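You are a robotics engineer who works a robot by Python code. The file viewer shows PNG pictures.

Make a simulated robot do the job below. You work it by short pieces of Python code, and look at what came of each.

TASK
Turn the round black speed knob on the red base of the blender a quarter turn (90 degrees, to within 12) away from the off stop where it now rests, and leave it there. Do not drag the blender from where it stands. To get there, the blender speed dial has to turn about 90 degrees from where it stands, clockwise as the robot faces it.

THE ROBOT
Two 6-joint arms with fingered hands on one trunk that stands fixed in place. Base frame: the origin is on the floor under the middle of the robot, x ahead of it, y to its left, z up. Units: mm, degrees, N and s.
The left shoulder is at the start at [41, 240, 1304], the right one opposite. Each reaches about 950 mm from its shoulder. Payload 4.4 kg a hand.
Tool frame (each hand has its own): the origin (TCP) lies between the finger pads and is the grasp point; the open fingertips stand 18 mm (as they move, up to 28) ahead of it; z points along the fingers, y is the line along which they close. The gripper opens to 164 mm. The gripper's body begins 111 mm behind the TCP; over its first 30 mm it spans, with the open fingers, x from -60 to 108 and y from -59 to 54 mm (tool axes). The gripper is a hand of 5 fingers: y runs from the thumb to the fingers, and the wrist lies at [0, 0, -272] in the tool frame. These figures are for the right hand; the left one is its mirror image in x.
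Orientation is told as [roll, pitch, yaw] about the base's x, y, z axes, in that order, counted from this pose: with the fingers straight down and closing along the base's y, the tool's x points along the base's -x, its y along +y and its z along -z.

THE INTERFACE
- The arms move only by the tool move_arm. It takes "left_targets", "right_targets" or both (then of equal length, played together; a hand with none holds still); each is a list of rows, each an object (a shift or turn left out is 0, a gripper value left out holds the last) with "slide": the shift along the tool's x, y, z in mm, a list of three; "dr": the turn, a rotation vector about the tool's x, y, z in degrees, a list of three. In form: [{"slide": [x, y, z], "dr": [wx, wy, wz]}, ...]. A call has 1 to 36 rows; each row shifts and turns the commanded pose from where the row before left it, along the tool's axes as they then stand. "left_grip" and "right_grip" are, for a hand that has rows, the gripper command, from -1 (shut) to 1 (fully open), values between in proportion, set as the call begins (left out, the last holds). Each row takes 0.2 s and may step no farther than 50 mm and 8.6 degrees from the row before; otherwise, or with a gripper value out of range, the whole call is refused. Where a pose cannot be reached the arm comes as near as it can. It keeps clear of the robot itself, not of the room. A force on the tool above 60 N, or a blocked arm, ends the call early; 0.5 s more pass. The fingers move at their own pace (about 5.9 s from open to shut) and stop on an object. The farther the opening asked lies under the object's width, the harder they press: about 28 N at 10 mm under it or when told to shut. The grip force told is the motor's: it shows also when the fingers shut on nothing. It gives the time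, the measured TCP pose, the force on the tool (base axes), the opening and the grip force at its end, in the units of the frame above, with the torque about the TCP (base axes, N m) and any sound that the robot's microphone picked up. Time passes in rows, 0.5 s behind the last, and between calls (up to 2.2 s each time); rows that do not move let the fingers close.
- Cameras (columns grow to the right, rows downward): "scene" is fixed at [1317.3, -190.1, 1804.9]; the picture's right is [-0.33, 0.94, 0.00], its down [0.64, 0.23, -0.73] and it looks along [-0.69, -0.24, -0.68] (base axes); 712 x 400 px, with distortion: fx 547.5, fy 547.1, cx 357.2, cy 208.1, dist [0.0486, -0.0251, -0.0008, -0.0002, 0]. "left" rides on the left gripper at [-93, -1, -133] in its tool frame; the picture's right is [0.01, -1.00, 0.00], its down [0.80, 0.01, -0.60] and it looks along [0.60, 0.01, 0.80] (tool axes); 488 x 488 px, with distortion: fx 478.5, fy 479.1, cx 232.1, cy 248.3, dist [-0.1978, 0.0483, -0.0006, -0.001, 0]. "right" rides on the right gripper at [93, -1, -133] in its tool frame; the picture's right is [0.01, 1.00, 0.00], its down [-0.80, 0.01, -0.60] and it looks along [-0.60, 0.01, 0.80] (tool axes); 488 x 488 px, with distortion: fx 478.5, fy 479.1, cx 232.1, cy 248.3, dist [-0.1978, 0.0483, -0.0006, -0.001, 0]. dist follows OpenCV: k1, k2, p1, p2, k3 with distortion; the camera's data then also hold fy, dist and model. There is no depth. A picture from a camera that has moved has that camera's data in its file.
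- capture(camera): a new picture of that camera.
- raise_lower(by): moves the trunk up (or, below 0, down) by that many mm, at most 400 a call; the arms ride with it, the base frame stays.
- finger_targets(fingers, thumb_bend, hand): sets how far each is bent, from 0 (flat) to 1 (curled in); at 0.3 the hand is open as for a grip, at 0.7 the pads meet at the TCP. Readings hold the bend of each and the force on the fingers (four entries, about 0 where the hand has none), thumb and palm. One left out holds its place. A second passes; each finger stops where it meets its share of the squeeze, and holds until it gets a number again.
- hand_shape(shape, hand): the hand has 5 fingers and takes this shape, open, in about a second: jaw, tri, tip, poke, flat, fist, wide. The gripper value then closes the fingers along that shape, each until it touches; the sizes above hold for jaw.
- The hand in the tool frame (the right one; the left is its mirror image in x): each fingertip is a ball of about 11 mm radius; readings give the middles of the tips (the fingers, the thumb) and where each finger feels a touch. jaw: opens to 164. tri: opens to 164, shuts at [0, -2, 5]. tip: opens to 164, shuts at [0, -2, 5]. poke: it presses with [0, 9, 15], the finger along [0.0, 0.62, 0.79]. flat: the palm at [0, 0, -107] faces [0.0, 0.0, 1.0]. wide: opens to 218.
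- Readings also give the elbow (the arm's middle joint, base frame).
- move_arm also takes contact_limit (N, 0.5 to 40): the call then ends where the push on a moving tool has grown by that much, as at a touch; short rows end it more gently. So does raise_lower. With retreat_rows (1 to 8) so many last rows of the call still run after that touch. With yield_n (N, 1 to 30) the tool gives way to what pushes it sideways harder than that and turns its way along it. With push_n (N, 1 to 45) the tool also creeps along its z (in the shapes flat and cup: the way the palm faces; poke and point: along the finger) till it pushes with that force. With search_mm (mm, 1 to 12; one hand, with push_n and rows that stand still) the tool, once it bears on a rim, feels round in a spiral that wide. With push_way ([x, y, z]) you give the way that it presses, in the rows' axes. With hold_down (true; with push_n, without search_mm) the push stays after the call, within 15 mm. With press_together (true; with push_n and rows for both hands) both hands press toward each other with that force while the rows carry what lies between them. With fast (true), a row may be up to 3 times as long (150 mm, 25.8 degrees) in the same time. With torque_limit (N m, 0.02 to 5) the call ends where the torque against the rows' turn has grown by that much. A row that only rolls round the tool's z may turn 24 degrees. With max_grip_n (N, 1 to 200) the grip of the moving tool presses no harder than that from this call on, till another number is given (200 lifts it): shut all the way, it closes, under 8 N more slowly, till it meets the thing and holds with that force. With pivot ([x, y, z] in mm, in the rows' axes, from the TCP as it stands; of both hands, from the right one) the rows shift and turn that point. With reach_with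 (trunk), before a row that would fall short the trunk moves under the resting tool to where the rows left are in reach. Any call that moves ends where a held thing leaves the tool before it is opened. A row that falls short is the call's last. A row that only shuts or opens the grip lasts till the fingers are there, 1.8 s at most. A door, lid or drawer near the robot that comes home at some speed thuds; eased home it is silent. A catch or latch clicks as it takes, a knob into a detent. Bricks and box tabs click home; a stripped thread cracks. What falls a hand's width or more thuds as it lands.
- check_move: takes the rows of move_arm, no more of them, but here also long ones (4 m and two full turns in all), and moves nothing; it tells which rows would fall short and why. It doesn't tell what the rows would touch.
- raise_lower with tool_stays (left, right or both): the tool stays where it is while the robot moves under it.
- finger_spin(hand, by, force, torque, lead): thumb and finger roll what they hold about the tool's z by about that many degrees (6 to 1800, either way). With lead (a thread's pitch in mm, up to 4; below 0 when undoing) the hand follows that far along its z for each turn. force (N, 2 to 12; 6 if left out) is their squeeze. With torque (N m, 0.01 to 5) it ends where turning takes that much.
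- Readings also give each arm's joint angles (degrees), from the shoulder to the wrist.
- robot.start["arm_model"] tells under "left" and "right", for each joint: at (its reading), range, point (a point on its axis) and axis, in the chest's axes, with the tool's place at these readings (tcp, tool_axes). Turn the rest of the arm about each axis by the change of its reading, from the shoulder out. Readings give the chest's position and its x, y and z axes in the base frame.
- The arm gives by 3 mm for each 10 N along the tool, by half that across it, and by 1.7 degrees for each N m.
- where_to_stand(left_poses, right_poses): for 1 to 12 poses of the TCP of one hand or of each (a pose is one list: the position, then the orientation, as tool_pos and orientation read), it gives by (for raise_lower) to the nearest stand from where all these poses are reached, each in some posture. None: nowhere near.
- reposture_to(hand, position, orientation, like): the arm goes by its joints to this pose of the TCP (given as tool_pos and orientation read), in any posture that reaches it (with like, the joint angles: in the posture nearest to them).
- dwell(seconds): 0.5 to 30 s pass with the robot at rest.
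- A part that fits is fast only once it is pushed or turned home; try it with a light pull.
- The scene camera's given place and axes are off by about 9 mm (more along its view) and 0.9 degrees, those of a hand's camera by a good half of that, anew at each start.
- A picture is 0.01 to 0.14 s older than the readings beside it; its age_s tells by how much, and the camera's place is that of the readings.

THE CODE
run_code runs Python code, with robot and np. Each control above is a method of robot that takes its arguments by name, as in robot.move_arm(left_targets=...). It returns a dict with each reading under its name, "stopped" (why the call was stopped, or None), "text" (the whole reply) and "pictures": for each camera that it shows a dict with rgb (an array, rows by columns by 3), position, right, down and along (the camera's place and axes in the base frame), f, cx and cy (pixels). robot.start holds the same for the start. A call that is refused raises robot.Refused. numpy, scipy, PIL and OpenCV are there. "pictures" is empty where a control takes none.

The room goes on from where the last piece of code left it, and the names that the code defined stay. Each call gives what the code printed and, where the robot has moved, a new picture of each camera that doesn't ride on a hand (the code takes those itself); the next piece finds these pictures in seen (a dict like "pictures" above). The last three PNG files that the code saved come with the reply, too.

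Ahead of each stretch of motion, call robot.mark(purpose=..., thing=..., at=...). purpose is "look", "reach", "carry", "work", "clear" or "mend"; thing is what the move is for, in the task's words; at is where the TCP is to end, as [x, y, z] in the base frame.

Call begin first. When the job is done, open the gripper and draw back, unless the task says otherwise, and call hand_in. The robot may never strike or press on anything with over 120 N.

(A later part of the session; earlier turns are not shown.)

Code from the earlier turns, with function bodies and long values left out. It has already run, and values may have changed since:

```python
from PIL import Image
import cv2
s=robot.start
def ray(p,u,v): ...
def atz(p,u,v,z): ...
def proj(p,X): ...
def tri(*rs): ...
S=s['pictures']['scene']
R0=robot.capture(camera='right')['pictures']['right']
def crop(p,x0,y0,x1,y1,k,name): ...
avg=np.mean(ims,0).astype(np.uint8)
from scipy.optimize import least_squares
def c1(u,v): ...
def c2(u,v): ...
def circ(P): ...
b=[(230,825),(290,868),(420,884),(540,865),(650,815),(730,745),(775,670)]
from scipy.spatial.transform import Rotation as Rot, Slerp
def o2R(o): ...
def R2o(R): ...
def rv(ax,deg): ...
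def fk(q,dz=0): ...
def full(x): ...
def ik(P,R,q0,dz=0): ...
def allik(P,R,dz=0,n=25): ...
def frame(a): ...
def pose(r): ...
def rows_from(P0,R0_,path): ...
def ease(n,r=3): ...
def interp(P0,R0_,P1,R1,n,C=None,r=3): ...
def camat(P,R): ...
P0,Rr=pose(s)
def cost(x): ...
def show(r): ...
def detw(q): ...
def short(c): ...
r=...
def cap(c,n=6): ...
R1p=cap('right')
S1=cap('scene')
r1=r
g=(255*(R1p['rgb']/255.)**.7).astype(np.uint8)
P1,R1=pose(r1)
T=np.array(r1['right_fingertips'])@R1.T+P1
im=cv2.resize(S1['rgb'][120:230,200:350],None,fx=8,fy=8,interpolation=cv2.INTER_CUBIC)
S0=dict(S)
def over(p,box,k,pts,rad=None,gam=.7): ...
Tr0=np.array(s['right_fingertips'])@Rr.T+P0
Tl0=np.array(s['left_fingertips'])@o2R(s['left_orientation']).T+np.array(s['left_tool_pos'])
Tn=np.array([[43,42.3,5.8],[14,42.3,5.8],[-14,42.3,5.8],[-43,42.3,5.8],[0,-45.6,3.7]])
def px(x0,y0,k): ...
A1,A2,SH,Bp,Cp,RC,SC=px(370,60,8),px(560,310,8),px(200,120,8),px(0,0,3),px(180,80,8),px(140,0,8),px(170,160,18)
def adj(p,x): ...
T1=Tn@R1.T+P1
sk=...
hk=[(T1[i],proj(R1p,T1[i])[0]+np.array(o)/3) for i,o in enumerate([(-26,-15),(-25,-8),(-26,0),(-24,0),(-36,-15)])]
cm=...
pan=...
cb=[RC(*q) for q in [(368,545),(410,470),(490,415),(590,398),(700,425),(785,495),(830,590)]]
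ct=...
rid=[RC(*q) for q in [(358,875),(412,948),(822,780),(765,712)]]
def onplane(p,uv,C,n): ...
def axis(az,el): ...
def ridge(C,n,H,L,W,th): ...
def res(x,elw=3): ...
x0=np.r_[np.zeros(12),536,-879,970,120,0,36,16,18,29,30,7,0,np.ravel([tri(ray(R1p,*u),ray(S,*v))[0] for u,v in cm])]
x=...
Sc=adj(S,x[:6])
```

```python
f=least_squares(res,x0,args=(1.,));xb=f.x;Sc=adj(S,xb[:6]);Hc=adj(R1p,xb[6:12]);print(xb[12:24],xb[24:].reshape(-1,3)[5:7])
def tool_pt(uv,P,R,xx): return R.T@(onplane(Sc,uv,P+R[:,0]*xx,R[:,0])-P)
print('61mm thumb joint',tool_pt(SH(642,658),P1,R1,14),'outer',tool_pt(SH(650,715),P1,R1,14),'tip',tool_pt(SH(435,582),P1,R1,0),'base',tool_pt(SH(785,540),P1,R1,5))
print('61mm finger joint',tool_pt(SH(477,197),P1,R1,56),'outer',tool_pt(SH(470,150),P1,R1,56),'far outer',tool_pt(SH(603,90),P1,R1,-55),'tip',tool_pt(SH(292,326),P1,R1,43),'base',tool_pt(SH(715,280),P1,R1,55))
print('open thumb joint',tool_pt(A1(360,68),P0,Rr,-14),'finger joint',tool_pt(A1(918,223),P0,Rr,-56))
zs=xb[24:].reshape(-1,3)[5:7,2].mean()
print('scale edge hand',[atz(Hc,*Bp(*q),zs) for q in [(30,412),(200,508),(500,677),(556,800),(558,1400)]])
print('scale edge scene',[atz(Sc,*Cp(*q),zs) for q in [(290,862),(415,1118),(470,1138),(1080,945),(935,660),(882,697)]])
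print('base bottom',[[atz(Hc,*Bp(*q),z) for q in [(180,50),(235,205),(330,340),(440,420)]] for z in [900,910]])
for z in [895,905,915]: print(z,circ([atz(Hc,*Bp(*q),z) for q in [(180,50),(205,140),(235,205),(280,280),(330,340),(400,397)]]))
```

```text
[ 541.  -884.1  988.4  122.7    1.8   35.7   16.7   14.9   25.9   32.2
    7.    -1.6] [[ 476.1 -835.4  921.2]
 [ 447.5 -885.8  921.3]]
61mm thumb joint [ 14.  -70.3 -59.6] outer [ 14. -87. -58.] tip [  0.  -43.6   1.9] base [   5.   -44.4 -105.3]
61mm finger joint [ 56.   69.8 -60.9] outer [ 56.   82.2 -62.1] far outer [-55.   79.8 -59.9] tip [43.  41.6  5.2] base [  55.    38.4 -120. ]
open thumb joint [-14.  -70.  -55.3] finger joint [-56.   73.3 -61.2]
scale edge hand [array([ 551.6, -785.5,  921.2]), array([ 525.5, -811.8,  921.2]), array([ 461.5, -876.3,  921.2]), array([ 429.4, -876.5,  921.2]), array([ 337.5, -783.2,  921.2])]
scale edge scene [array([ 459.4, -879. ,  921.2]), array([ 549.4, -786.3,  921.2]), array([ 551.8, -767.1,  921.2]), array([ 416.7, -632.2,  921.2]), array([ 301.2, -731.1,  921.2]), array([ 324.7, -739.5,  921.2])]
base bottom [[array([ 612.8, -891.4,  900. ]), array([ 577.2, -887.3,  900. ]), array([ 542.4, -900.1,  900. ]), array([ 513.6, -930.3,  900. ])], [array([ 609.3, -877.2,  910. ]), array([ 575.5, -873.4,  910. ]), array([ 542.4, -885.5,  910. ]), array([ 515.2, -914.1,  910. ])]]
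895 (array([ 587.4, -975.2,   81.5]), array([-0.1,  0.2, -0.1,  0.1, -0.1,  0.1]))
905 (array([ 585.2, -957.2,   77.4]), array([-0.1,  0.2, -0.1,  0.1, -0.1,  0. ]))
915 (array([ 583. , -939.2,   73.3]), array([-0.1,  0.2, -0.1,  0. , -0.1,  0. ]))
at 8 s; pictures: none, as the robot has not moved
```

```python
C=xb[12:15].copy();n=axis(*xb[15:17]);a=-n
def joint(base,tip,l1,l2,sg):
    d=np.array(tip)-base;L=np.linalg.norm(d);al=np.arccos(np.clip((l1*l1+L*L-l2*l2)/(2*l1*L),-1,1));an=np.arctan2(d[0],d[1])+sg*al
    return np.array(base)+l1*np.array([np.sin(an),np.cos(an)])
def spheres(op):
    out=[];bf=np.array([35,-120.]);tf=np.array([11+op/2,6.3]);jf=joint(bf,tf,68.6,72,1)
    bt=np.array([-35,-120.]);tt=np.array([-14-op/2,3.3]);jt=joint(bt,tt,69.5,67.7,-1)
    for t in np.linspace(0,1,5):
        for xx in [43,14,-14,-43]: out+=[[xx,*(tf+(jf-tf)*t),11+4*t],[xx,*(jf+(bf-jf)*t),15+6*t*t]]
        out+=[[0,*(tt+(jt-tt)*t),14+3*t],[0,*(jt+(bt-jt)*t),17+7*t*t]]
    out+=[[xx,yy,zz,22] for xx,yy in [(-40,-12),(40,-12),(-16,-37),(16,-37),(-40,32),(40,32)] for zz in [-130,-155]]+[[0,0,-272,55]]
    return np.array(out)
def clear(P,R,op):
    sp=spheres(op);X=sp[:,:3]@R.T+P
    dh=np.maximum(0,(X[:,0]-X[:,1]-1338)/1.414);d=np.minimum(np.hypot(dh,X[:,2]-zs),X[:,2]-902)-sp[:,3]
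    return round(d.min(),1),sp[d.argmin(),:3]
print(joint(np.array([-35,-120.]),[-45.6,3.7],69.5,67.7,-1))
def gp(phi,t=6,h=14):
    R=rv(a,phi)@frame(a)@rv([0,1,0],-t);return C+n*h-R@[0,1.9,6.3],R
q=np.array(r1['right_joint angles'])
for t in [6,10]:
    for phi in [-70,-60,-50,-42,-20,3,12,20,30]:
        P,R=gp(phi,t);print(t,phi,clear(P,R,30),clear(P,R,46)[0],ik(P,R,q)[0])
```

```text
[-69.5 -59.7]
6 -70 (np.float64(-5.1), array([  0. , -61.9, -55.9])) -9.0 [ 10.5  49.2   0.   63.  136.5  45.6 -62.4]
6 -60 (np.float64(0.6), array([  0. , -61.9, -55.9])) -2.9 [ 10.1  49.9   0.   63.9 138.8  45.4 -53.9]
6 -50 (np.float64(7.9), array([  0. , -61.9, -55.9])) 4.8 [  9.6  50.5   0.   64.7 140.9  45.  -45.2]
6 -42 (np.float64(14.7), array([  0. , -61.9, -55.9])) 12.1 [  9.1  51.    0.   65.3 142.5  44.5 -38. ]
6 -20 (np.float64(21.2), array([ -40.,  -12., -130.])) 21.2 [  7.7  52.5   0.   66.8 145.7  42.8 -17.3]
6 3 (np.float64(14.3), array([-43. ,  43.6, -25.1])) 14.0 [  6.2  53.8   0.   67.6 147.   40.3   6.1]
6 12 (np.float64(7.0), array([-43. ,  61.1, -56.6])) 6.4 [  5.6  54.2   0.   67.8 146.8  39.2  15.8]
6 20 (np.float64(0.5), array([-43. ,  61.1, -56.6])) -0.8 [  5.1  54.4   0.   67.8 146.3  38.2  24.6]
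6 30 (np.float64(-6.2), array([-43. ,  61.1, -56.6])) -8.1 [  4.6  54.7   0.   67.7 145.2  37.   36. ]
10 -70 (np.float64(-3.7), array([  0. , -61.9, -55.9])) -7.5 [ 13.1  48.3   0.   62.  138.6  49.5 -65.8]
10 -60 (np.float64(2.7), array([  0. , -61.9, -55.9])) -0.7 [ 12.4  49.3   0.   63.5 142.3  49.3 -58.2]
10 -50 (np.float64(10.6), array([  0. , -61.9, -55.9])) 7.7 [ 11.6  50.4   0.   64.8 145.7  48.8 -50.2]
10 -42 (np.float64(17.9), array([  0. , -61.9, -55.9])) 15.4 [ 10.8  51.3   0.   65.9 148.3  48.2 -43.5]
10 -20 (np.float64(30.5), array([ -40.,  -12., -130.])) 30.5 [  8.5  53.7   0.   68.2 153.9  45.5 -23.7]
10 3 (np.float64(16.8), array([-43. ,  43.6, -25.1])) 16.7 [  5.9  55.9   0.   69.5 156.7  41.3  -0.5]
10 12 (np.float64(11.2), array([-43. ,  43.6, -25.1])) 10.0 [  4.9  56.5   0.   69.7 156.7  39.3   9.3]
10 20 (np.float64(5.0), array([-43. ,  61.1, -56.6])) 3.9 [  4.1  57.    0.   69.7 156.   37.6  18.5]
10 30 (np.float64(-2.0), array([-43. ,  61.1, -56.6])) -3.8 [  3.2  57.3   0.   69.5 154.3  35.4  30.6]
at 8 s; pictures: none, as the robot has not moved
```

```python
PH0=-43
Pp,Rp_=gp(PH0,6,44);Pp=Pp+[0,0,2]
P1,R1=pose(r1)
path=interp(P1,R1,Pp,Rp_,8,r=2)
print([clear(P,R,55)[0] for P,R in path])
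robot.mark(purpose='reach',thing='blender speed knob',at=gp(PH0)[0].round().tolist())
r2=robot.move_arm(right_targets=rows_from(P1,R1,path),right_grip=-0.44);show(r2);print(Pp,R2o(Rp_))
R2p=cap('right');S2=cap('scene');H2=adj(R2p,xb[6:12])
def model(C,n,th,par=None):
    Rp,Rk,h,H,L,W=xb[17:23] if par is None else par;F=frame(-n);t=np.linspace(0,6.283,60);ci=np.outer(np.cos(t),F[:,0])+np.outer(np.sin(t),F[:,1])
    G=ridge(C,n,H,L,W,th)
    return np.vstack([C+Rp*ci,C+Rk*ci,C+n*h+Rk*ci]+[np.linspace(G[i],G[(i+1)%4],12) for i in range(4)])
Image.fromarray(over(H2,(0,0,488,488),3,model(C,n,xb[23]))).save('a.png')
crop(S2,160,140,300,240,8,'b.png')
```

```text
[np.float64(38.7), np.float64(35.6), np.float64(31.0), np.float64(26.4), np.float64(21.9), np.float64(17.3), np.float64(14.3), np.float64(12.8)]
stopped None
clock 10.6
right_tool_pos [514.6, -837.8, 992.9]
right_orientation [80.7, 46.2, -158.1]
right_wrist_force [-0.3, -0.4, 0.0]
right_moment [0.01, -0.01, 0.03]
right_gripper_width 45.5
right_grip_force 0.2
right_finger forces [0.0, 0.0, 0.0, 0.0, 0.1, 0.1]
right_fingertips [[43.3, 34.0, 6.6], [13.8, 34.1, 6.2], [-13.6, 34.1, 6.3], [-42.6, 34.4, 5.9], [0.0, -36.6, 3.3]]
right_joint angles [2.2, 52.5, 0.0, 78.1, 146.1, 52.2, -40.6]
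left_tool_pos [634.9, 83.1, 948.0]
chest position [10.4, -4.3, 1294.4]
* right joints allow a turn about the tool's z of [210.0, -130.0]
[ 515.3 -840.9  991.1] [  81.    46.4 -157.9]
at 11 s; pictures: scene, a.png, b.png
```

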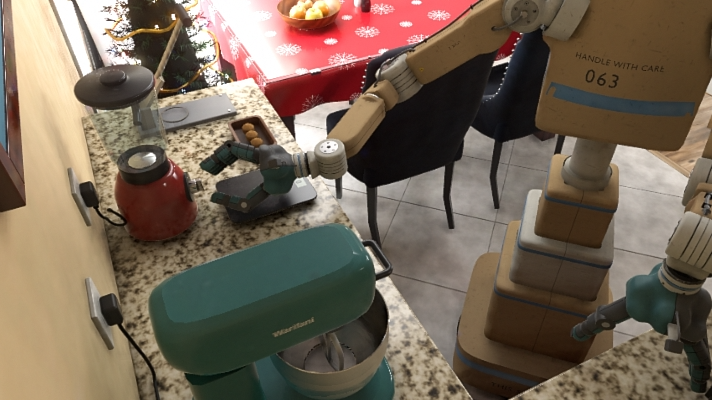

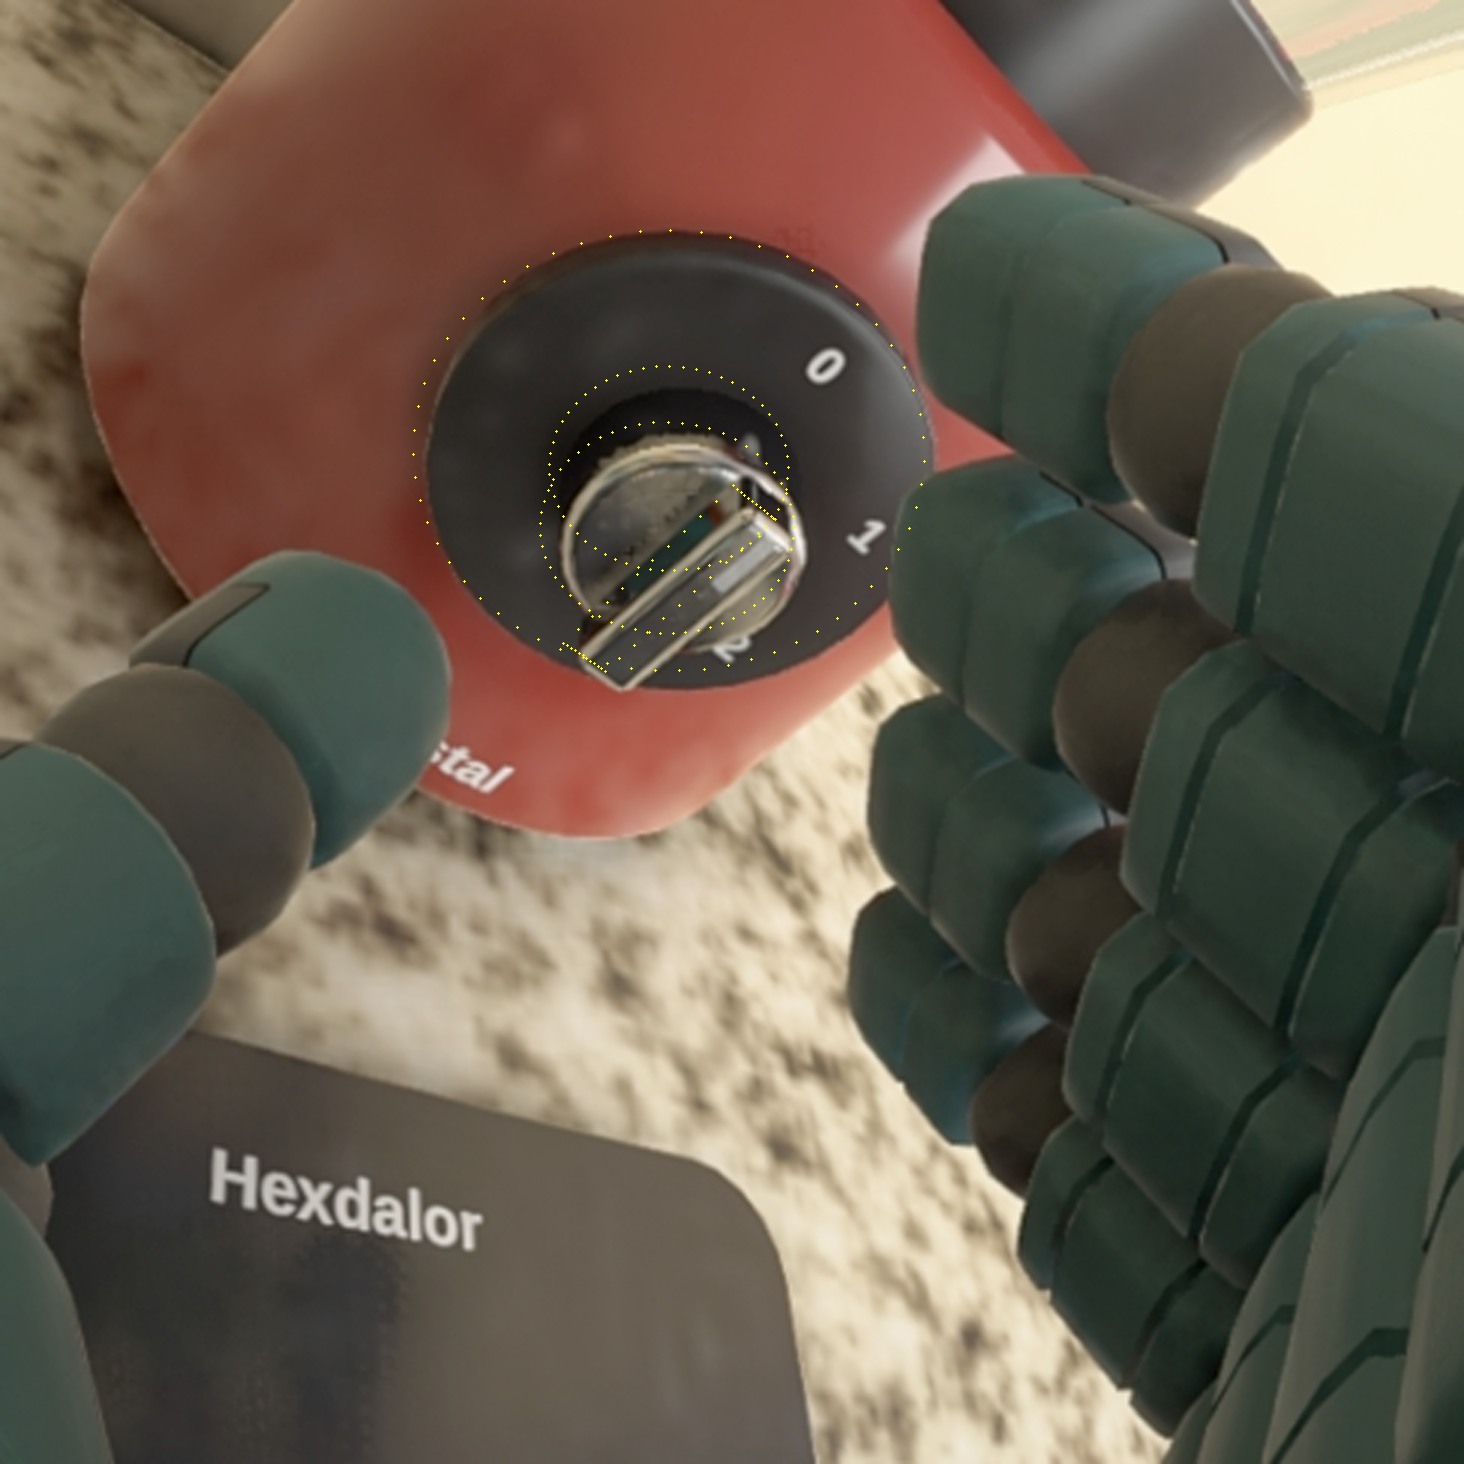

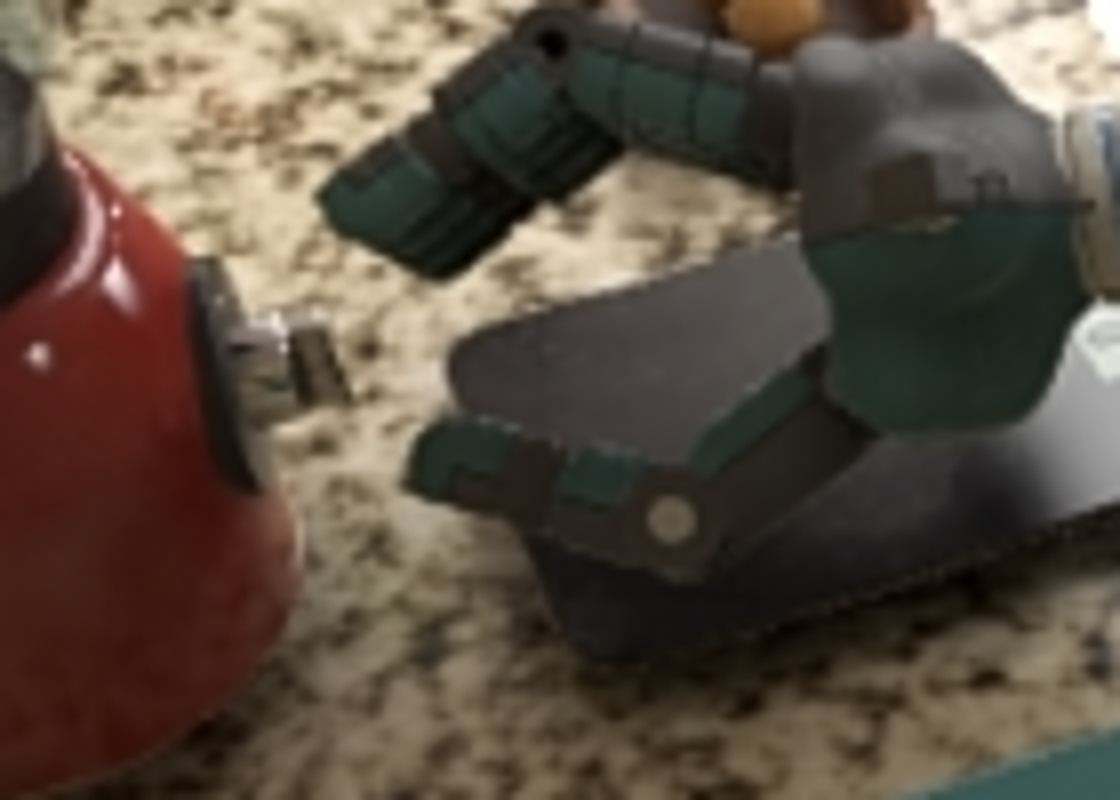

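```python
rc=robot.capture(camera='right');print(rc['text'])
def tcp_from_cam(p):
    Rc0=np.array([R0['right'],R0['down'],R0['along']]).T;Rc=np.array([p['right'],p['down'],p['along']]).T
    R=Rot.from_matrix(Rc@Rc0.T@Rr).as_matrix();return p['position']-R@Rr.T@(R0['position']-P0),R
for p in [R1p,R2p]: P,R=tcp_from_cam(p);print(P,R2o(R))
Image.fromarray(over(R2p,(130,65,325,245),7,[],gam=.6)).save('a.png')
```

```text
taken
[ 492.7 -748.9 1025.5] [  74.8   24.4 -172.5]
[ 511.7 -837.6  993.9] [  80.8   46.2 -158.1]
at 11 s; pictures: a.png
```

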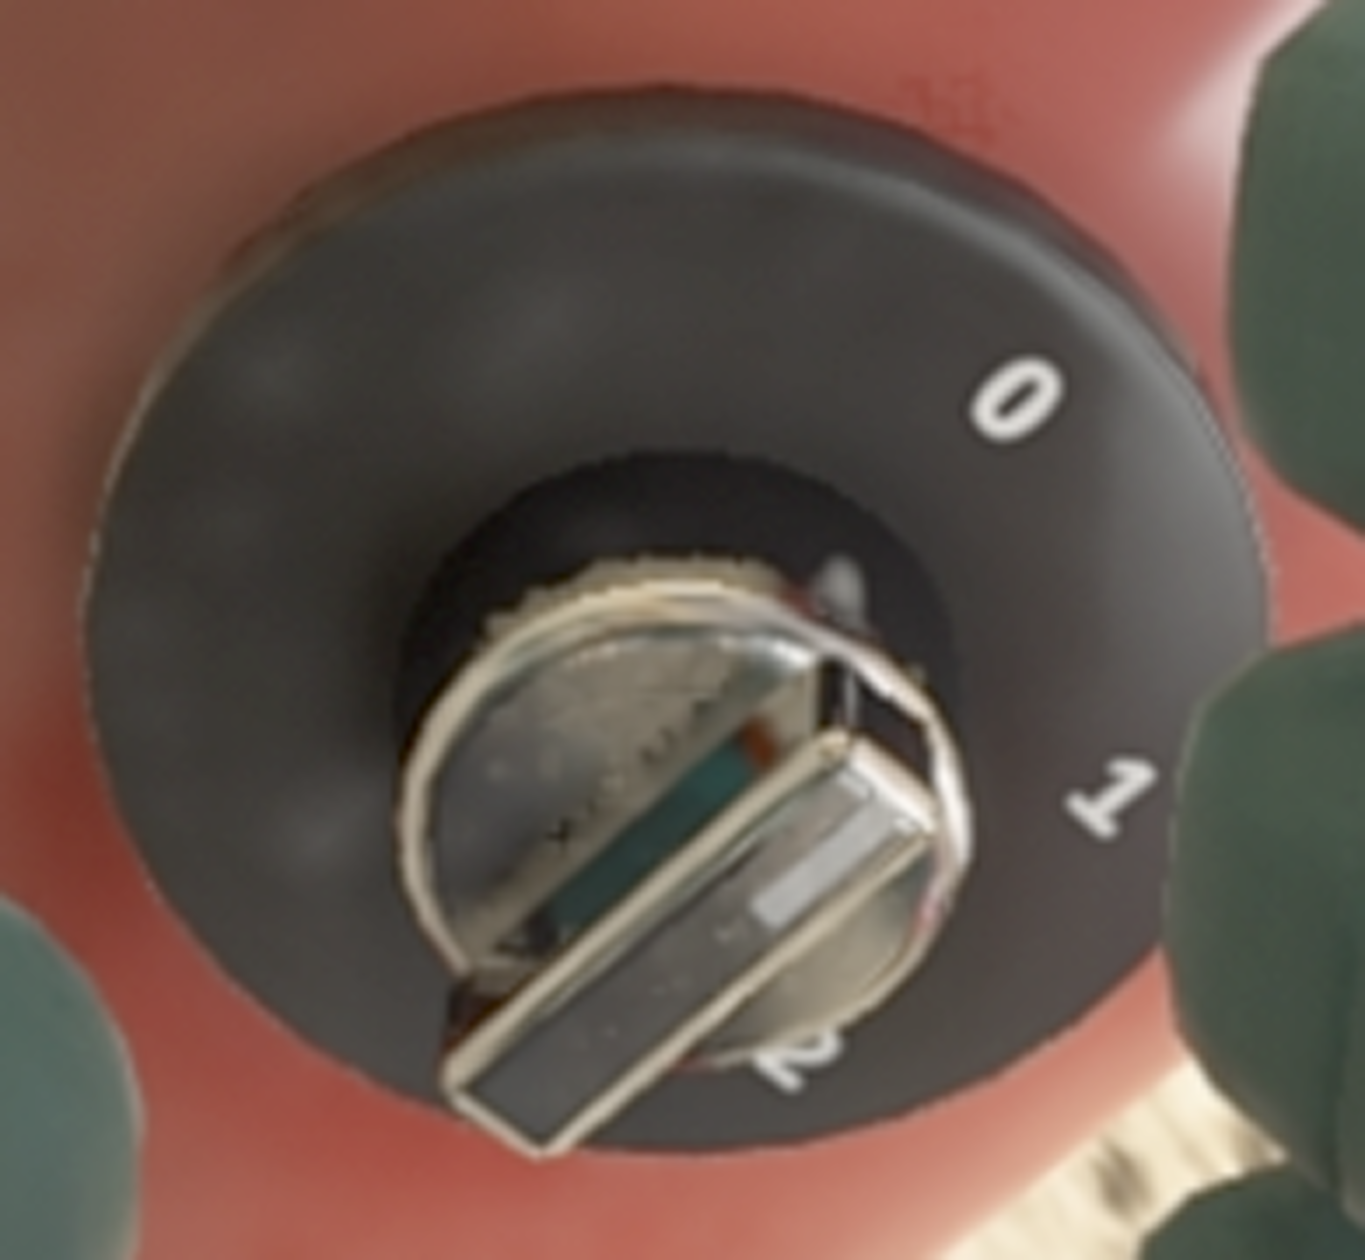

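```python
P2,R2=pose(r2)
for p,(P,R) in [(R0,(P0,Rr)),(R1p,(P1,R1)),(R2p,(P2,R2))]: print(R.T@(p['position']-P),(R.T@p['along']).round(3).tolist(),(R.T@p['right']).round(3).tolist(),'world diff',p['position']-P-R@[93,-1,-133])
print(rc.keys())
RD=px(130,65,7);SD=px(160,140,8)
pan2=[RD(*q) for q in [(86,620),(110,485),(190,345),(330,220),(490,155),(680,130),(870,160),(1050,250),(1190,385),(1262,550),(1140,970),(1000,1080),(850,1137),(690,1157),(400,1098),(250,1000),(130,840)]]
cb2=[RD(*q) for q in [(398,680),(440,570),(540,485),(680,452),(820,485),(915,570),(958,680)]]
ct2=[RD(*q) for q in [(397,825),(430,715),(530,620),(680,580),(830,622),(930,710),(970,830),(930,960),(840,1030),(720,1068),(430,940)]]
rid2=[RD(*q) for q in [(440,1088),(545,1163),(945,808),(840,728)]]
lab=[(RC(945,450),RD(1017,400)),(RC(910,762),RD(1112,795)),(Bp(378,700),Bp(474,1232)),(Bp(541,712),Bp(742,1190))]
T2=np.array([[43,34.1,6.3],[0,-36.6,3.3]])@R2.T+P2
hk2=[(T1[i],proj(camat(P1,R1),T1[i])[0]*0+u) for i,(P,u) in enumerate(hk)]
def res2(x,mode):
    Ca,Cb=(R1p,R2p) if mode==0 else (camat(P1,R1),camat(P2,R2))
    Sc,Ha,Hb=adj(S,x[:6]),adj(Ca,x[6:12]),adj(Cb,x[6:12]+x[24:30]);C=x[12:15];n=axis(*x[15:17]);Rp,Rk,h,H,L,W,th=x[17:24];X=x[30:].reshape(-1,3)
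    r=[x[:3]/6,x[3:6]/.55,x[6:9]/3,x[9:12]/.3,[x[16]/2],x[24:27]/1,x[27:30]/.15]
    r+=[(proj(Sc,P)[0]-u)/.8 for P,u in sk+[(T2[0],SD(358,198)),(T2[1],SD(458,458))]]+[(proj(Ha,P)[0]-u+[3,0])/[3,6] for P,u in hk]
    for P,(u,v) in zip(X,cm): r+=[(proj(Ha,P)[0]-u)/1.5,(proj(Sc,P)[0]-v)/.7]
    r+=[[(X[5,2]-X[6,2])/1,(X[7,2]-X[8,2])/1,(X[0,2]-X[2,2])/1]]
    r+=[(proj(Hb,X[5])[0]-lab[2][1])/2,(proj(Hb,X[6])[0]-lab[3][1])/2]
    r+=[(onplane(Ha,u,C,n)-onplane(Hb,v,C,n))/.3 for u,v in lab[:2]]
    G=ridge(C,n,H,L,W,th)
    for Hc,pa,cb_,ct_,ri in [(Ha,pan,cb,ct,rid),(Hb,pan2,cb2,ct2,rid2)]:
        r+=[[(np.linalg.norm(onplane(Hc,u,C,n)-C)-Rp)/.25 for u in pa],[(np.linalg.norm(onplane(Hc,u,C,n)-C)-Rk)/.4 for u in cb_],[(np.linalg.norm(onplane(Hc,u,C+n*h,n)-C-n*h)-Rk+.5)/.6 for u in ct_],(proj(Hc,G)-ri).ravel()/1]
    r+=[(proj(Sc,G[0])[0]-SC(615,545))/.6,(proj(Sc,G[3])[0]-SC(558,372))/.6,(proj(Sc,C)[0]-SC(368,485))/.6]
    return np.concatenate(r)
fits=[]
for mode in [0,1]:
    f=least_squares(res2,np.r_[xb[:24],np.zeros(6),xb[24:]],args=(mode,));x=f.x;sd=np.sqrt(np.diag(np.linalg.inv(f.jac.T@f.jac)));fits.append(x)
    print(mode,f.cost,len(f.fun));print(x[:12].round(2).tolist(),x[24:30]);print(x[12:24]);print(sd[12:24]);print(x[30:].reshape(-1,3)[5:7],'C in tool',R2.T@(x[12:15]-P2))
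```

```text
[  93.3   -2.9 -130.6] [-0.599, 0.005, 0.801] [0.011, 1.0, 0.002] world diff [-0.3 -1.9 -2.4]
[  93.    -2.2 -132.7] [-0.599, 0.007, 0.801] [0.013, 1.0, 0.001] world diff [ 0.5  0.1 -1.1]
[  92.2   -0.9 -132.2] [-0.599, 0.007, 0.801] [0.012, 1.0, 0.0] world diff [-0.2 -0.9 -0.6]
dict_keys(['stopped', 'text', 'taken', 'pictures'])
0 55.98609763466749 184
[-11.73, 6.41, -1.92, 0.69, -0.13, 0.44, 4.5, 0.56, 5.93, 0.38, 0.1, 0.07] [-1.5 -1.8  0.4  0.2 -0.1  0. ]
[ 540.3 -886.4  987.6  122.7    2.5   35.7   16.7   15.2   26.1   32.1
    7.5   -1.3]
[0.9 1.6 1.1 0.3 0.3 0.3 0.1 0.3 0.4 0.4 0.3 0.7]
[[ 475.1 -837.1  920.3]
 [ 446.5 -887.9  920.4]] C in tool [ 0.1  1.2 55.2]
1 56.25334535733782 184
[-11.84, 5.95, -1.61, 0.66, -0.12, 0.44, 3.43, 0.22, 6.02, 0.47, 0.07, 0.03] [-0.7 -1.6  0.9  0.2  0.   0. ]
[ 540.6 -885.5  987.9  122.8    2.6   35.6   16.6   15.1   26.    32.
    7.5   -1.2]
[0.9 1.6 1.1 0.3 0.3 0.3 0.1 0.3 0.4 0.4 0.3 0.7]
[[ 475.5 -836.6  920.7]
 [ 446.9 -887.4  920.8]] C in tool [ 0.8  0.9 54.5]
at 11 s; pictures: none, as the robot has not moved
```

```python
xb=(fits[0]+fits[1])/2;C=xb[12:15].copy();n=axis(*xb[15:17]);a=-n;zs=921
Pg,Rg=gp(PH0,6,14)
robot.mark(purpose='reach',thing='blender speed knob',at=Pg.round().tolist())
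r3=robot.move_arm(right_targets=rows_from(P2,R2,interp(P2,R2,Pg,Rg,7,r=1)),contact_limit=3);show(r3);print(Pg,R2o(Rg))
if r3['stopped'] is None:
    r4=robot.move_arm(right_targets=[{'slide':[0,0,0]}],right_grip=-0.76,max_grip_n=18);show(r4);print(r4['text'])
R4p=cap('right');S4=cap('scene')
Image.fromarray(over(adj(R4p,fits[0][6:12]),(0,0,488,488),2,model(C,n,xb[23]))).save('a.png')
crop(S4,160,140,300,240,8,'b.png')
```

```text
stopped None
clock 12.7
right_tool_pos [531.4, -868.7, 989.1]
right_orientation [79.9, 46.3, -158.7]
right_wrist_force [0.1, 0.2, 0.4]
right_moment [0.02, -0.01, 0.01]
right_gripper_width 45.5
right_grip_force 0.1
right_finger forces [0.0, 0.1, 0.0, 0.0, 0.0, 0.0]
right_fingertips [[43.3, 34.0, 6.6], [13.8, 34.1, 6.2], [-13.6, 34.1, 6.3], [-42.6, 34.4, 5.9], [0.0, -36.6, 3.3]]
right_joint angles [7.3, 52.4, 0.0, 68.4, 145.2, 46.0, -39.9]
left_tool_pos [635.0, 83.1, 947.9]
chest position [10.8, -4.5, 1294.4]
* right joints allow a turn about the tool's z of [210.0, -130.0]
[ 531.  -867.9  987.9] [  79.9   46.2 -158.7]
stopped None
clock 13.8
right_tool_pos [530.9, -868.7, 988.9]
right_orientation [79.9, 46.2, -158.7]
right_wrist_force [0.0, 0.0, 0.6]
right_moment [0.01, -0.01, 0.0]
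right_gripper_width 28.3
right_grip_force 8.0
right_finger forces [0.0, 0.1, 4.2, 0.0, 3.7, 0.1]
right_fingertips [[42.5, 26.2, 5.7], [14.3, 24.6, 5.7], [-14.0, 25.1, 5.5], [-42.7, 25.0, 5.8], [0.1, -22.9, 2.4]]
right_joint angles [7.2, 52.4, 0.0, 68.5, 145.2, 46.1, -40.0]
left_tool_pos [635.0, 82.9, 948.1]
chest position [10.6, -4.6, 1294.4]
* left_mean force [-0.13, -0.07, -0.03]
* right_mean force [-0.48, -0.51, 0.26]
* right_touch [None, None, [-10.9, 16.4, 9.2], None, [-0.6, -13.6, 8.2]]
* right joints allow a turn about the tool's z of [210.0, -130.0]
clock: 13.8
left_tool_pos: [635.0, 82.9, 948.1]
left_orientation: [0.3, 0.1, 0.0]
left_wrist_force: [-0.7, 0.2, 0.6]
left_mean force: [-0.13, -0.07, -0.03]
left_moment: [-0.01, 0.01, 0.01]
left_gripper_width: 163.9
left_grip_force: 0.1
left_shape: jaw
left_bend: [0.3, 0.3]
left_finger forces: [0.0, 0.0, 0.0, 0.2, 0.1, 0.1]
left_fingertips: [[-42.3, 92.4, 6.4], [-14.6, 93.2, 5.8], [14.5, 93.1, 5.9], [42.7, 93.3, 6.0], [-0.3, -97.1, 2.6]]
left_joint angles: [55.9, -1.2, 0.0, 63.3, 6.9, -115.1, 108.3]
left_elbow: [334.7, 182.6, 1113.4]
right_tool_pos: [530.9, -868.7, 988.9]
right_orientation: [79.9, 46.2, -158.7]
right_wrist_force: [0.0, 0.0, 0.6]
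right_mean force: [-0.48, -0.51, 0.26]
right_moment: [0.01, -0.01, 0.0]
right_gripper_width: 28.3
right_grip_force: 8.0
right_shape: jaw
right_bend: [0.63, 0.64]
right_finger forces: [0.0, 0.1, 4.2, 0.0, 3.7, 0.1]
right_fingertips: [[42.5, 26.2, 5.7], [14.3, 24.6, 5.7], [-14.0, 25.1, 5.5], [-42.7, 25.0, 5.8], [0.1, -22.9, 2.4]]
right_touch: [-, -, [-10.9, 16.4, 9.2], -, [-0.6, -13.6, 8.2]]
right_joint angles: [7.2, 52.4, 0.0, 68.5, 145.2, 46.1, -40.0]
right_elbow: [86.6, -522.2, 1086.9]
right joints allow a turn about the tool's z of: [210.0, -130.0]
trunk travel left (down, up): [-547.0, 194.0]
chest position: [10.6, -4.6, 1294.4]
chest axes: [[0.9999, 0.0, -0.0166], [0.0, 1.0, 0.004], [0.0166, -0.004, 0.9999]]
at 14 s; pictures: scene, a.png, b.png
```

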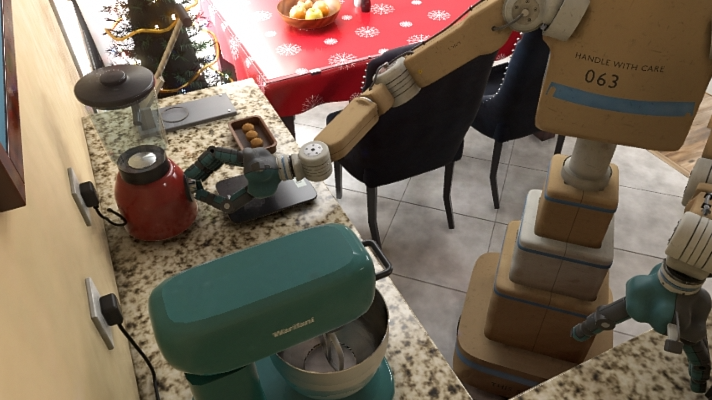

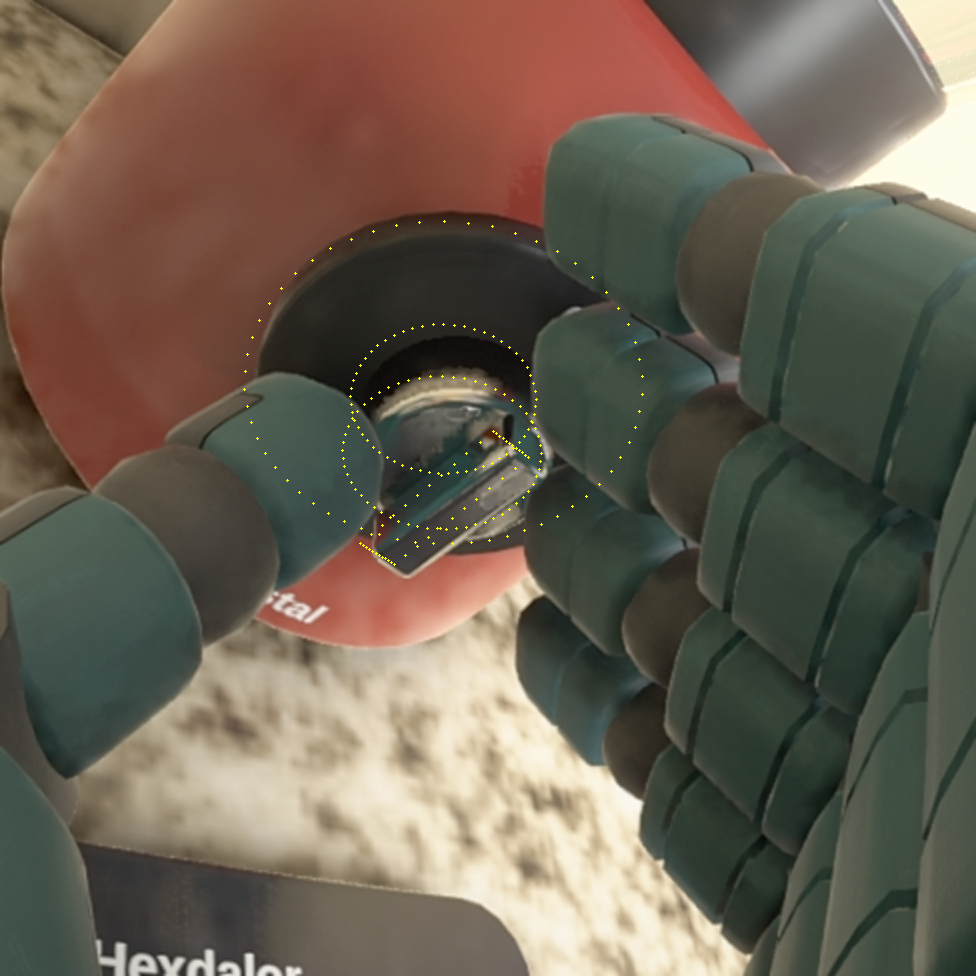

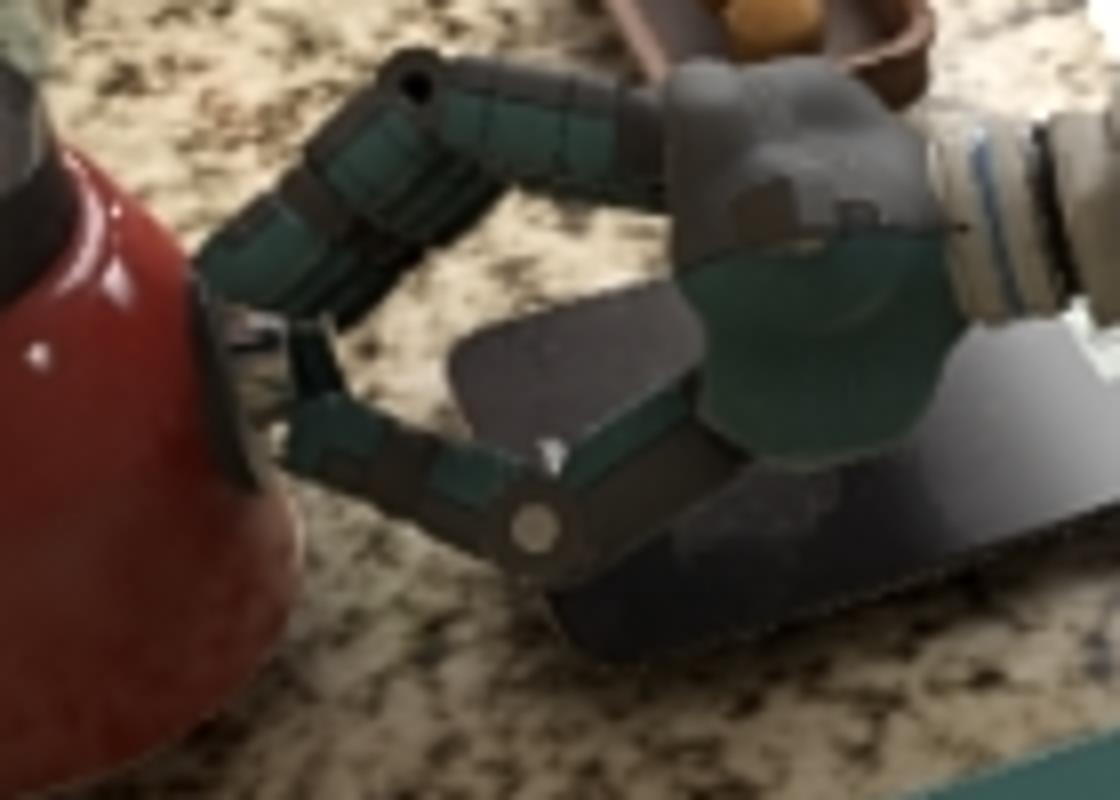

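```python
r5=robot.dwell(seconds=0.5);show(r5)
```

```text
stopped None
clock 14.3
right_tool_pos [530.0, -867.9, 988.6]
right_orientation [79.9, 46.2, -158.7]
right_wrist_force [-2.8, 0.1, -0.7]
right_moment [0.01, 0.01, 0.0]
right_gripper_width 26.3
right_grip_force 11.5
right_finger forces [0.1, 0.0, 4.3, 0.0, 4.3, 0.0]
right_fingertips [[42.5, 26.2, 5.7], [14.3, 24.6, 5.7], [-14.0, 25.1, 5.5], [-42.7, 25.0, 5.8], [0.1, -22.9, 2.4]]
right_joint angles [7.2, 52.4, 0.0, 68.5, 145.3, 46.1, -40.0]
left_tool_pos [634.9, 83.2, 947.9]
chest position [10.3, -4.3, 1294.4]
* left_mean force [0.02, -0.19, 0.4]
* right_mean force [-1.64, 0.76, 0.45]
* right_touch [None, None, [-11.2, 16.9, 8.4], None, [-1.0, -13.3, 8.5]]
at 14 s; pictures: scene
```

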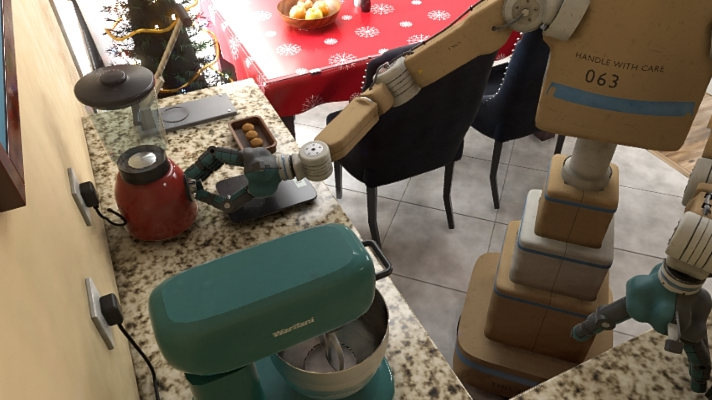

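```python
at=Rg.T@a;piv=np.array([-1.8,2.3,8.5])
def turn_rows(deg,nr,fwd=0):
    e=np.diff(np.r_[0,ease(nr,1)]);return [{'slide':(at*fwd*w).tolist(),'dr':(at*deg*w).tolist()} for w in e]
robot.mark(purpose='work',thing='blender speed knob',at=gp(4)[0].round().tolist())
r6=robot.move_arm(right_targets=turn_rows(47,10,0.7),pivot=piv.tolist(),right_grip=-0.82,torque_limit=0.45);show(r6)
R6p=cap('right');S6=cap('scene')
Image.fromarray(over(R6p,(100,90,380,340),4,[],gam=.6)).save('a.png')
crop(S6,160,140,300,240,8,'b.png')
```

```text
stopped None
clock 16.6
right_tool_pos [528.3, -868.5, 991.3]
right_orientation [-23.8, 80.6, 98.8]
right_wrist_force [-7.2, 3.0, 0.7]
right_moment [0.03, 0.03, -0.08]
right_gripper_width 25.2
right_grip_force 5.4
right_finger forces [0.0, 0.1, 7.0, 0.1, 3.0, 0.1]
right_fingertips [[42.5, 26.2, 5.7], [14.3, 24.6, 5.7], [-14.0, 25.1, 5.5], [-42.7, 25.0, 5.8], [0.1, -22.9, 2.4]]
right_joint angles [4.1, 55.5, 0.0, 70.5, 149.9, 41.9, 6.3]
left_tool_pos [634.7, 83.1, 948.1]
chest position [8.4, -5.3, 1294.4]
* right_touch [None, None, [-11.0, 17.1, 8.8], None, [-2.7, -13.0, 7.9]]
* right joints allow a turn about the tool's z of [160.0, -180.0]
at 19 s; pictures: scene, a.png, b.png
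```

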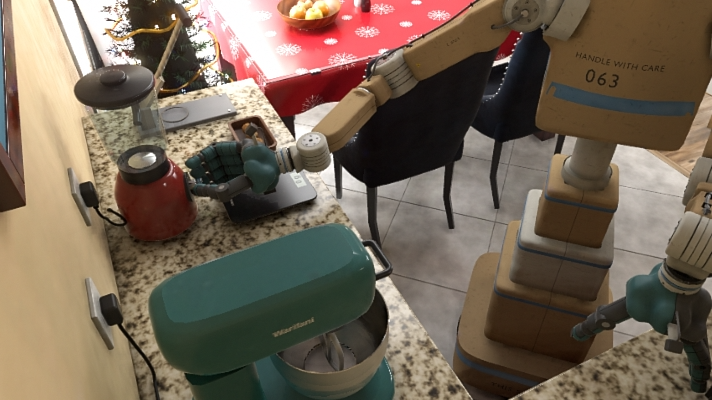

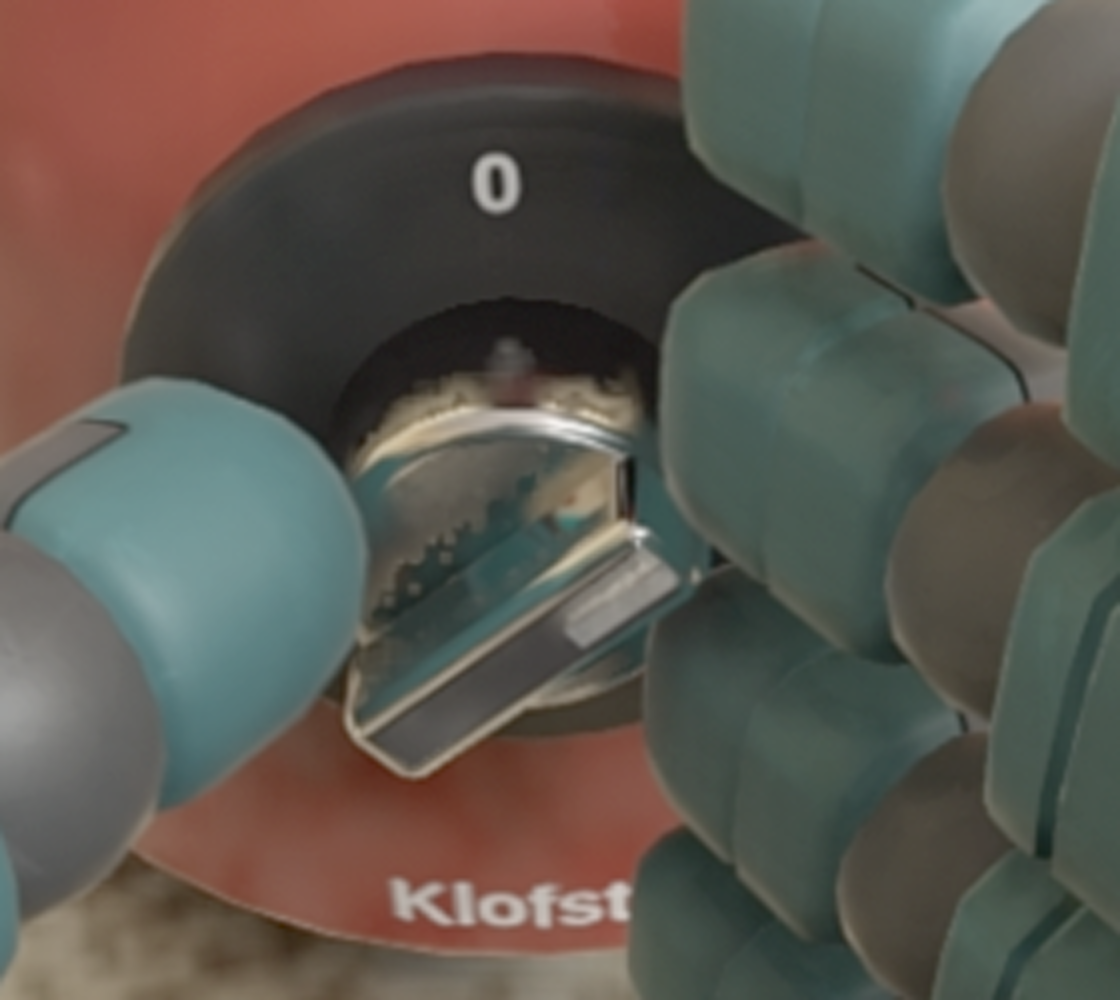

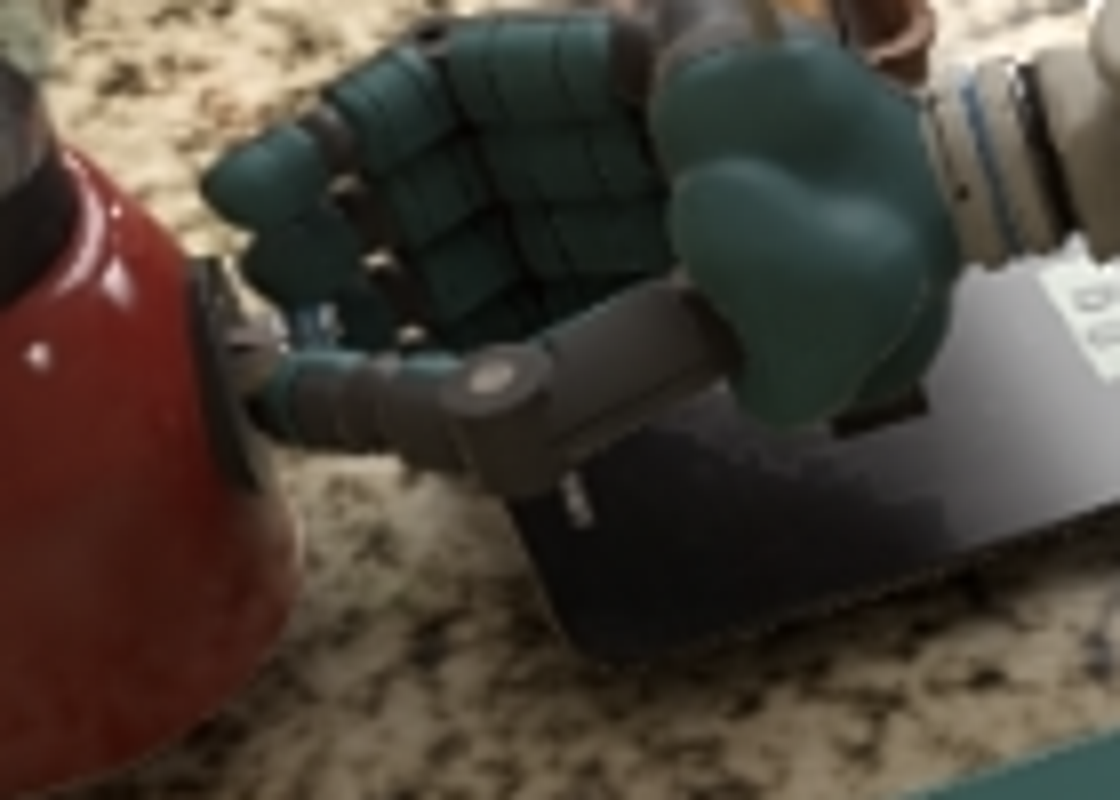

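```python
def ang(p,u,v,h):
    Hc=adj(p,fits[0][6:12]);F=frame(a);d=onplane(Hc,v,C+n*h,n)-onplane(Hc,u,C+n*h,n);return round(np.degrees(np.arctan2(d@F[:,1],d@F[:,0])),1)
RE=px(100,90,4)
print('start',ang(R2p,RD(492,1125),RD(892,768),26),'now',ang(R6p,RE(385,757),RE(668,558),26),ang(R6p,RE(365,738),RE(630,548),26))
Hb=adj(R2p,fits[0][6:12]+fits[0][24:30]);F=frame(a)
for u in [RD(1017,400),RD(1112,795),RD(798,1055)]:
    d=onplane(Hb,u,fits[0][12:15],n)-fits[0][12:15];print('label',np.degrees(np.arctan2(d@F[:,1],d@F[:,0])))
P6,R6=pose(r6);print(R6.T@np.array(r6['right_wrist_force']))
robot.mark(purpose='reach',thing='blender speed knob',at=(Pg+a*3).round().tolist())
back=turn_rows(-47,7,2.3)
for w,row in zip(np.diff(np.r_[0,ease(7,1)]),back): row['slide']=(np.array(row['slide'])+w*np.array([-1.5,0,0])).tolist()
r7=robot.move_arm(right_targets=[{'slide':[0,0,0]}]*4+back,pivot=piv.tolist(),right_grip=-0.48);show(r7)
R7p=cap('right');S7=cap('scene')
Image.fromarray(over(R7p,(100,90,380,340),4,[],gam=.6)).save('a.png')
crop(S7,160,140,300,240,8,'b.png')
```

```text
start -1.3 now 49.3 49.2
label 0.44356055087732194
label 61.06276905057007
label 120.83636802457399
[ 0.   4.4 -6.5]
stopped None
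clock 23.4
right_tool_pos [531.0, -872.3, 985.3]
right_orientation [79.8, 46.0, -159.1]
right_wrist_force [0.7, 0.1, 0.0]
right_moment [0.0, -0.02, -0.02]
right_gripper_width 41.3
right_grip_force 0.1
right_finger forces [0.0, 0.0, 0.0, 0.0, 0.0, 0.1]
right_fingertips [[42.6, 32.8, 6.8], [14.4, 33.1, 7.3], [-14.2, 33.5, 6.3], [-42.7, 33.5, 6.9], [-0.3, -35.4, 3.7]]
right_joint angles [8.0, 52.1, 0.0, 67.1, 144.7, 45.7, -39.9]
left_tool_pos [634.9, 83.0, 948.0]
chest position [10.3, -4.2, 1293.7]
* right joints allow a turn about the tool's z of [210.0, -130.0]
at 26 s; pictures: scene, a.png, b.png
```

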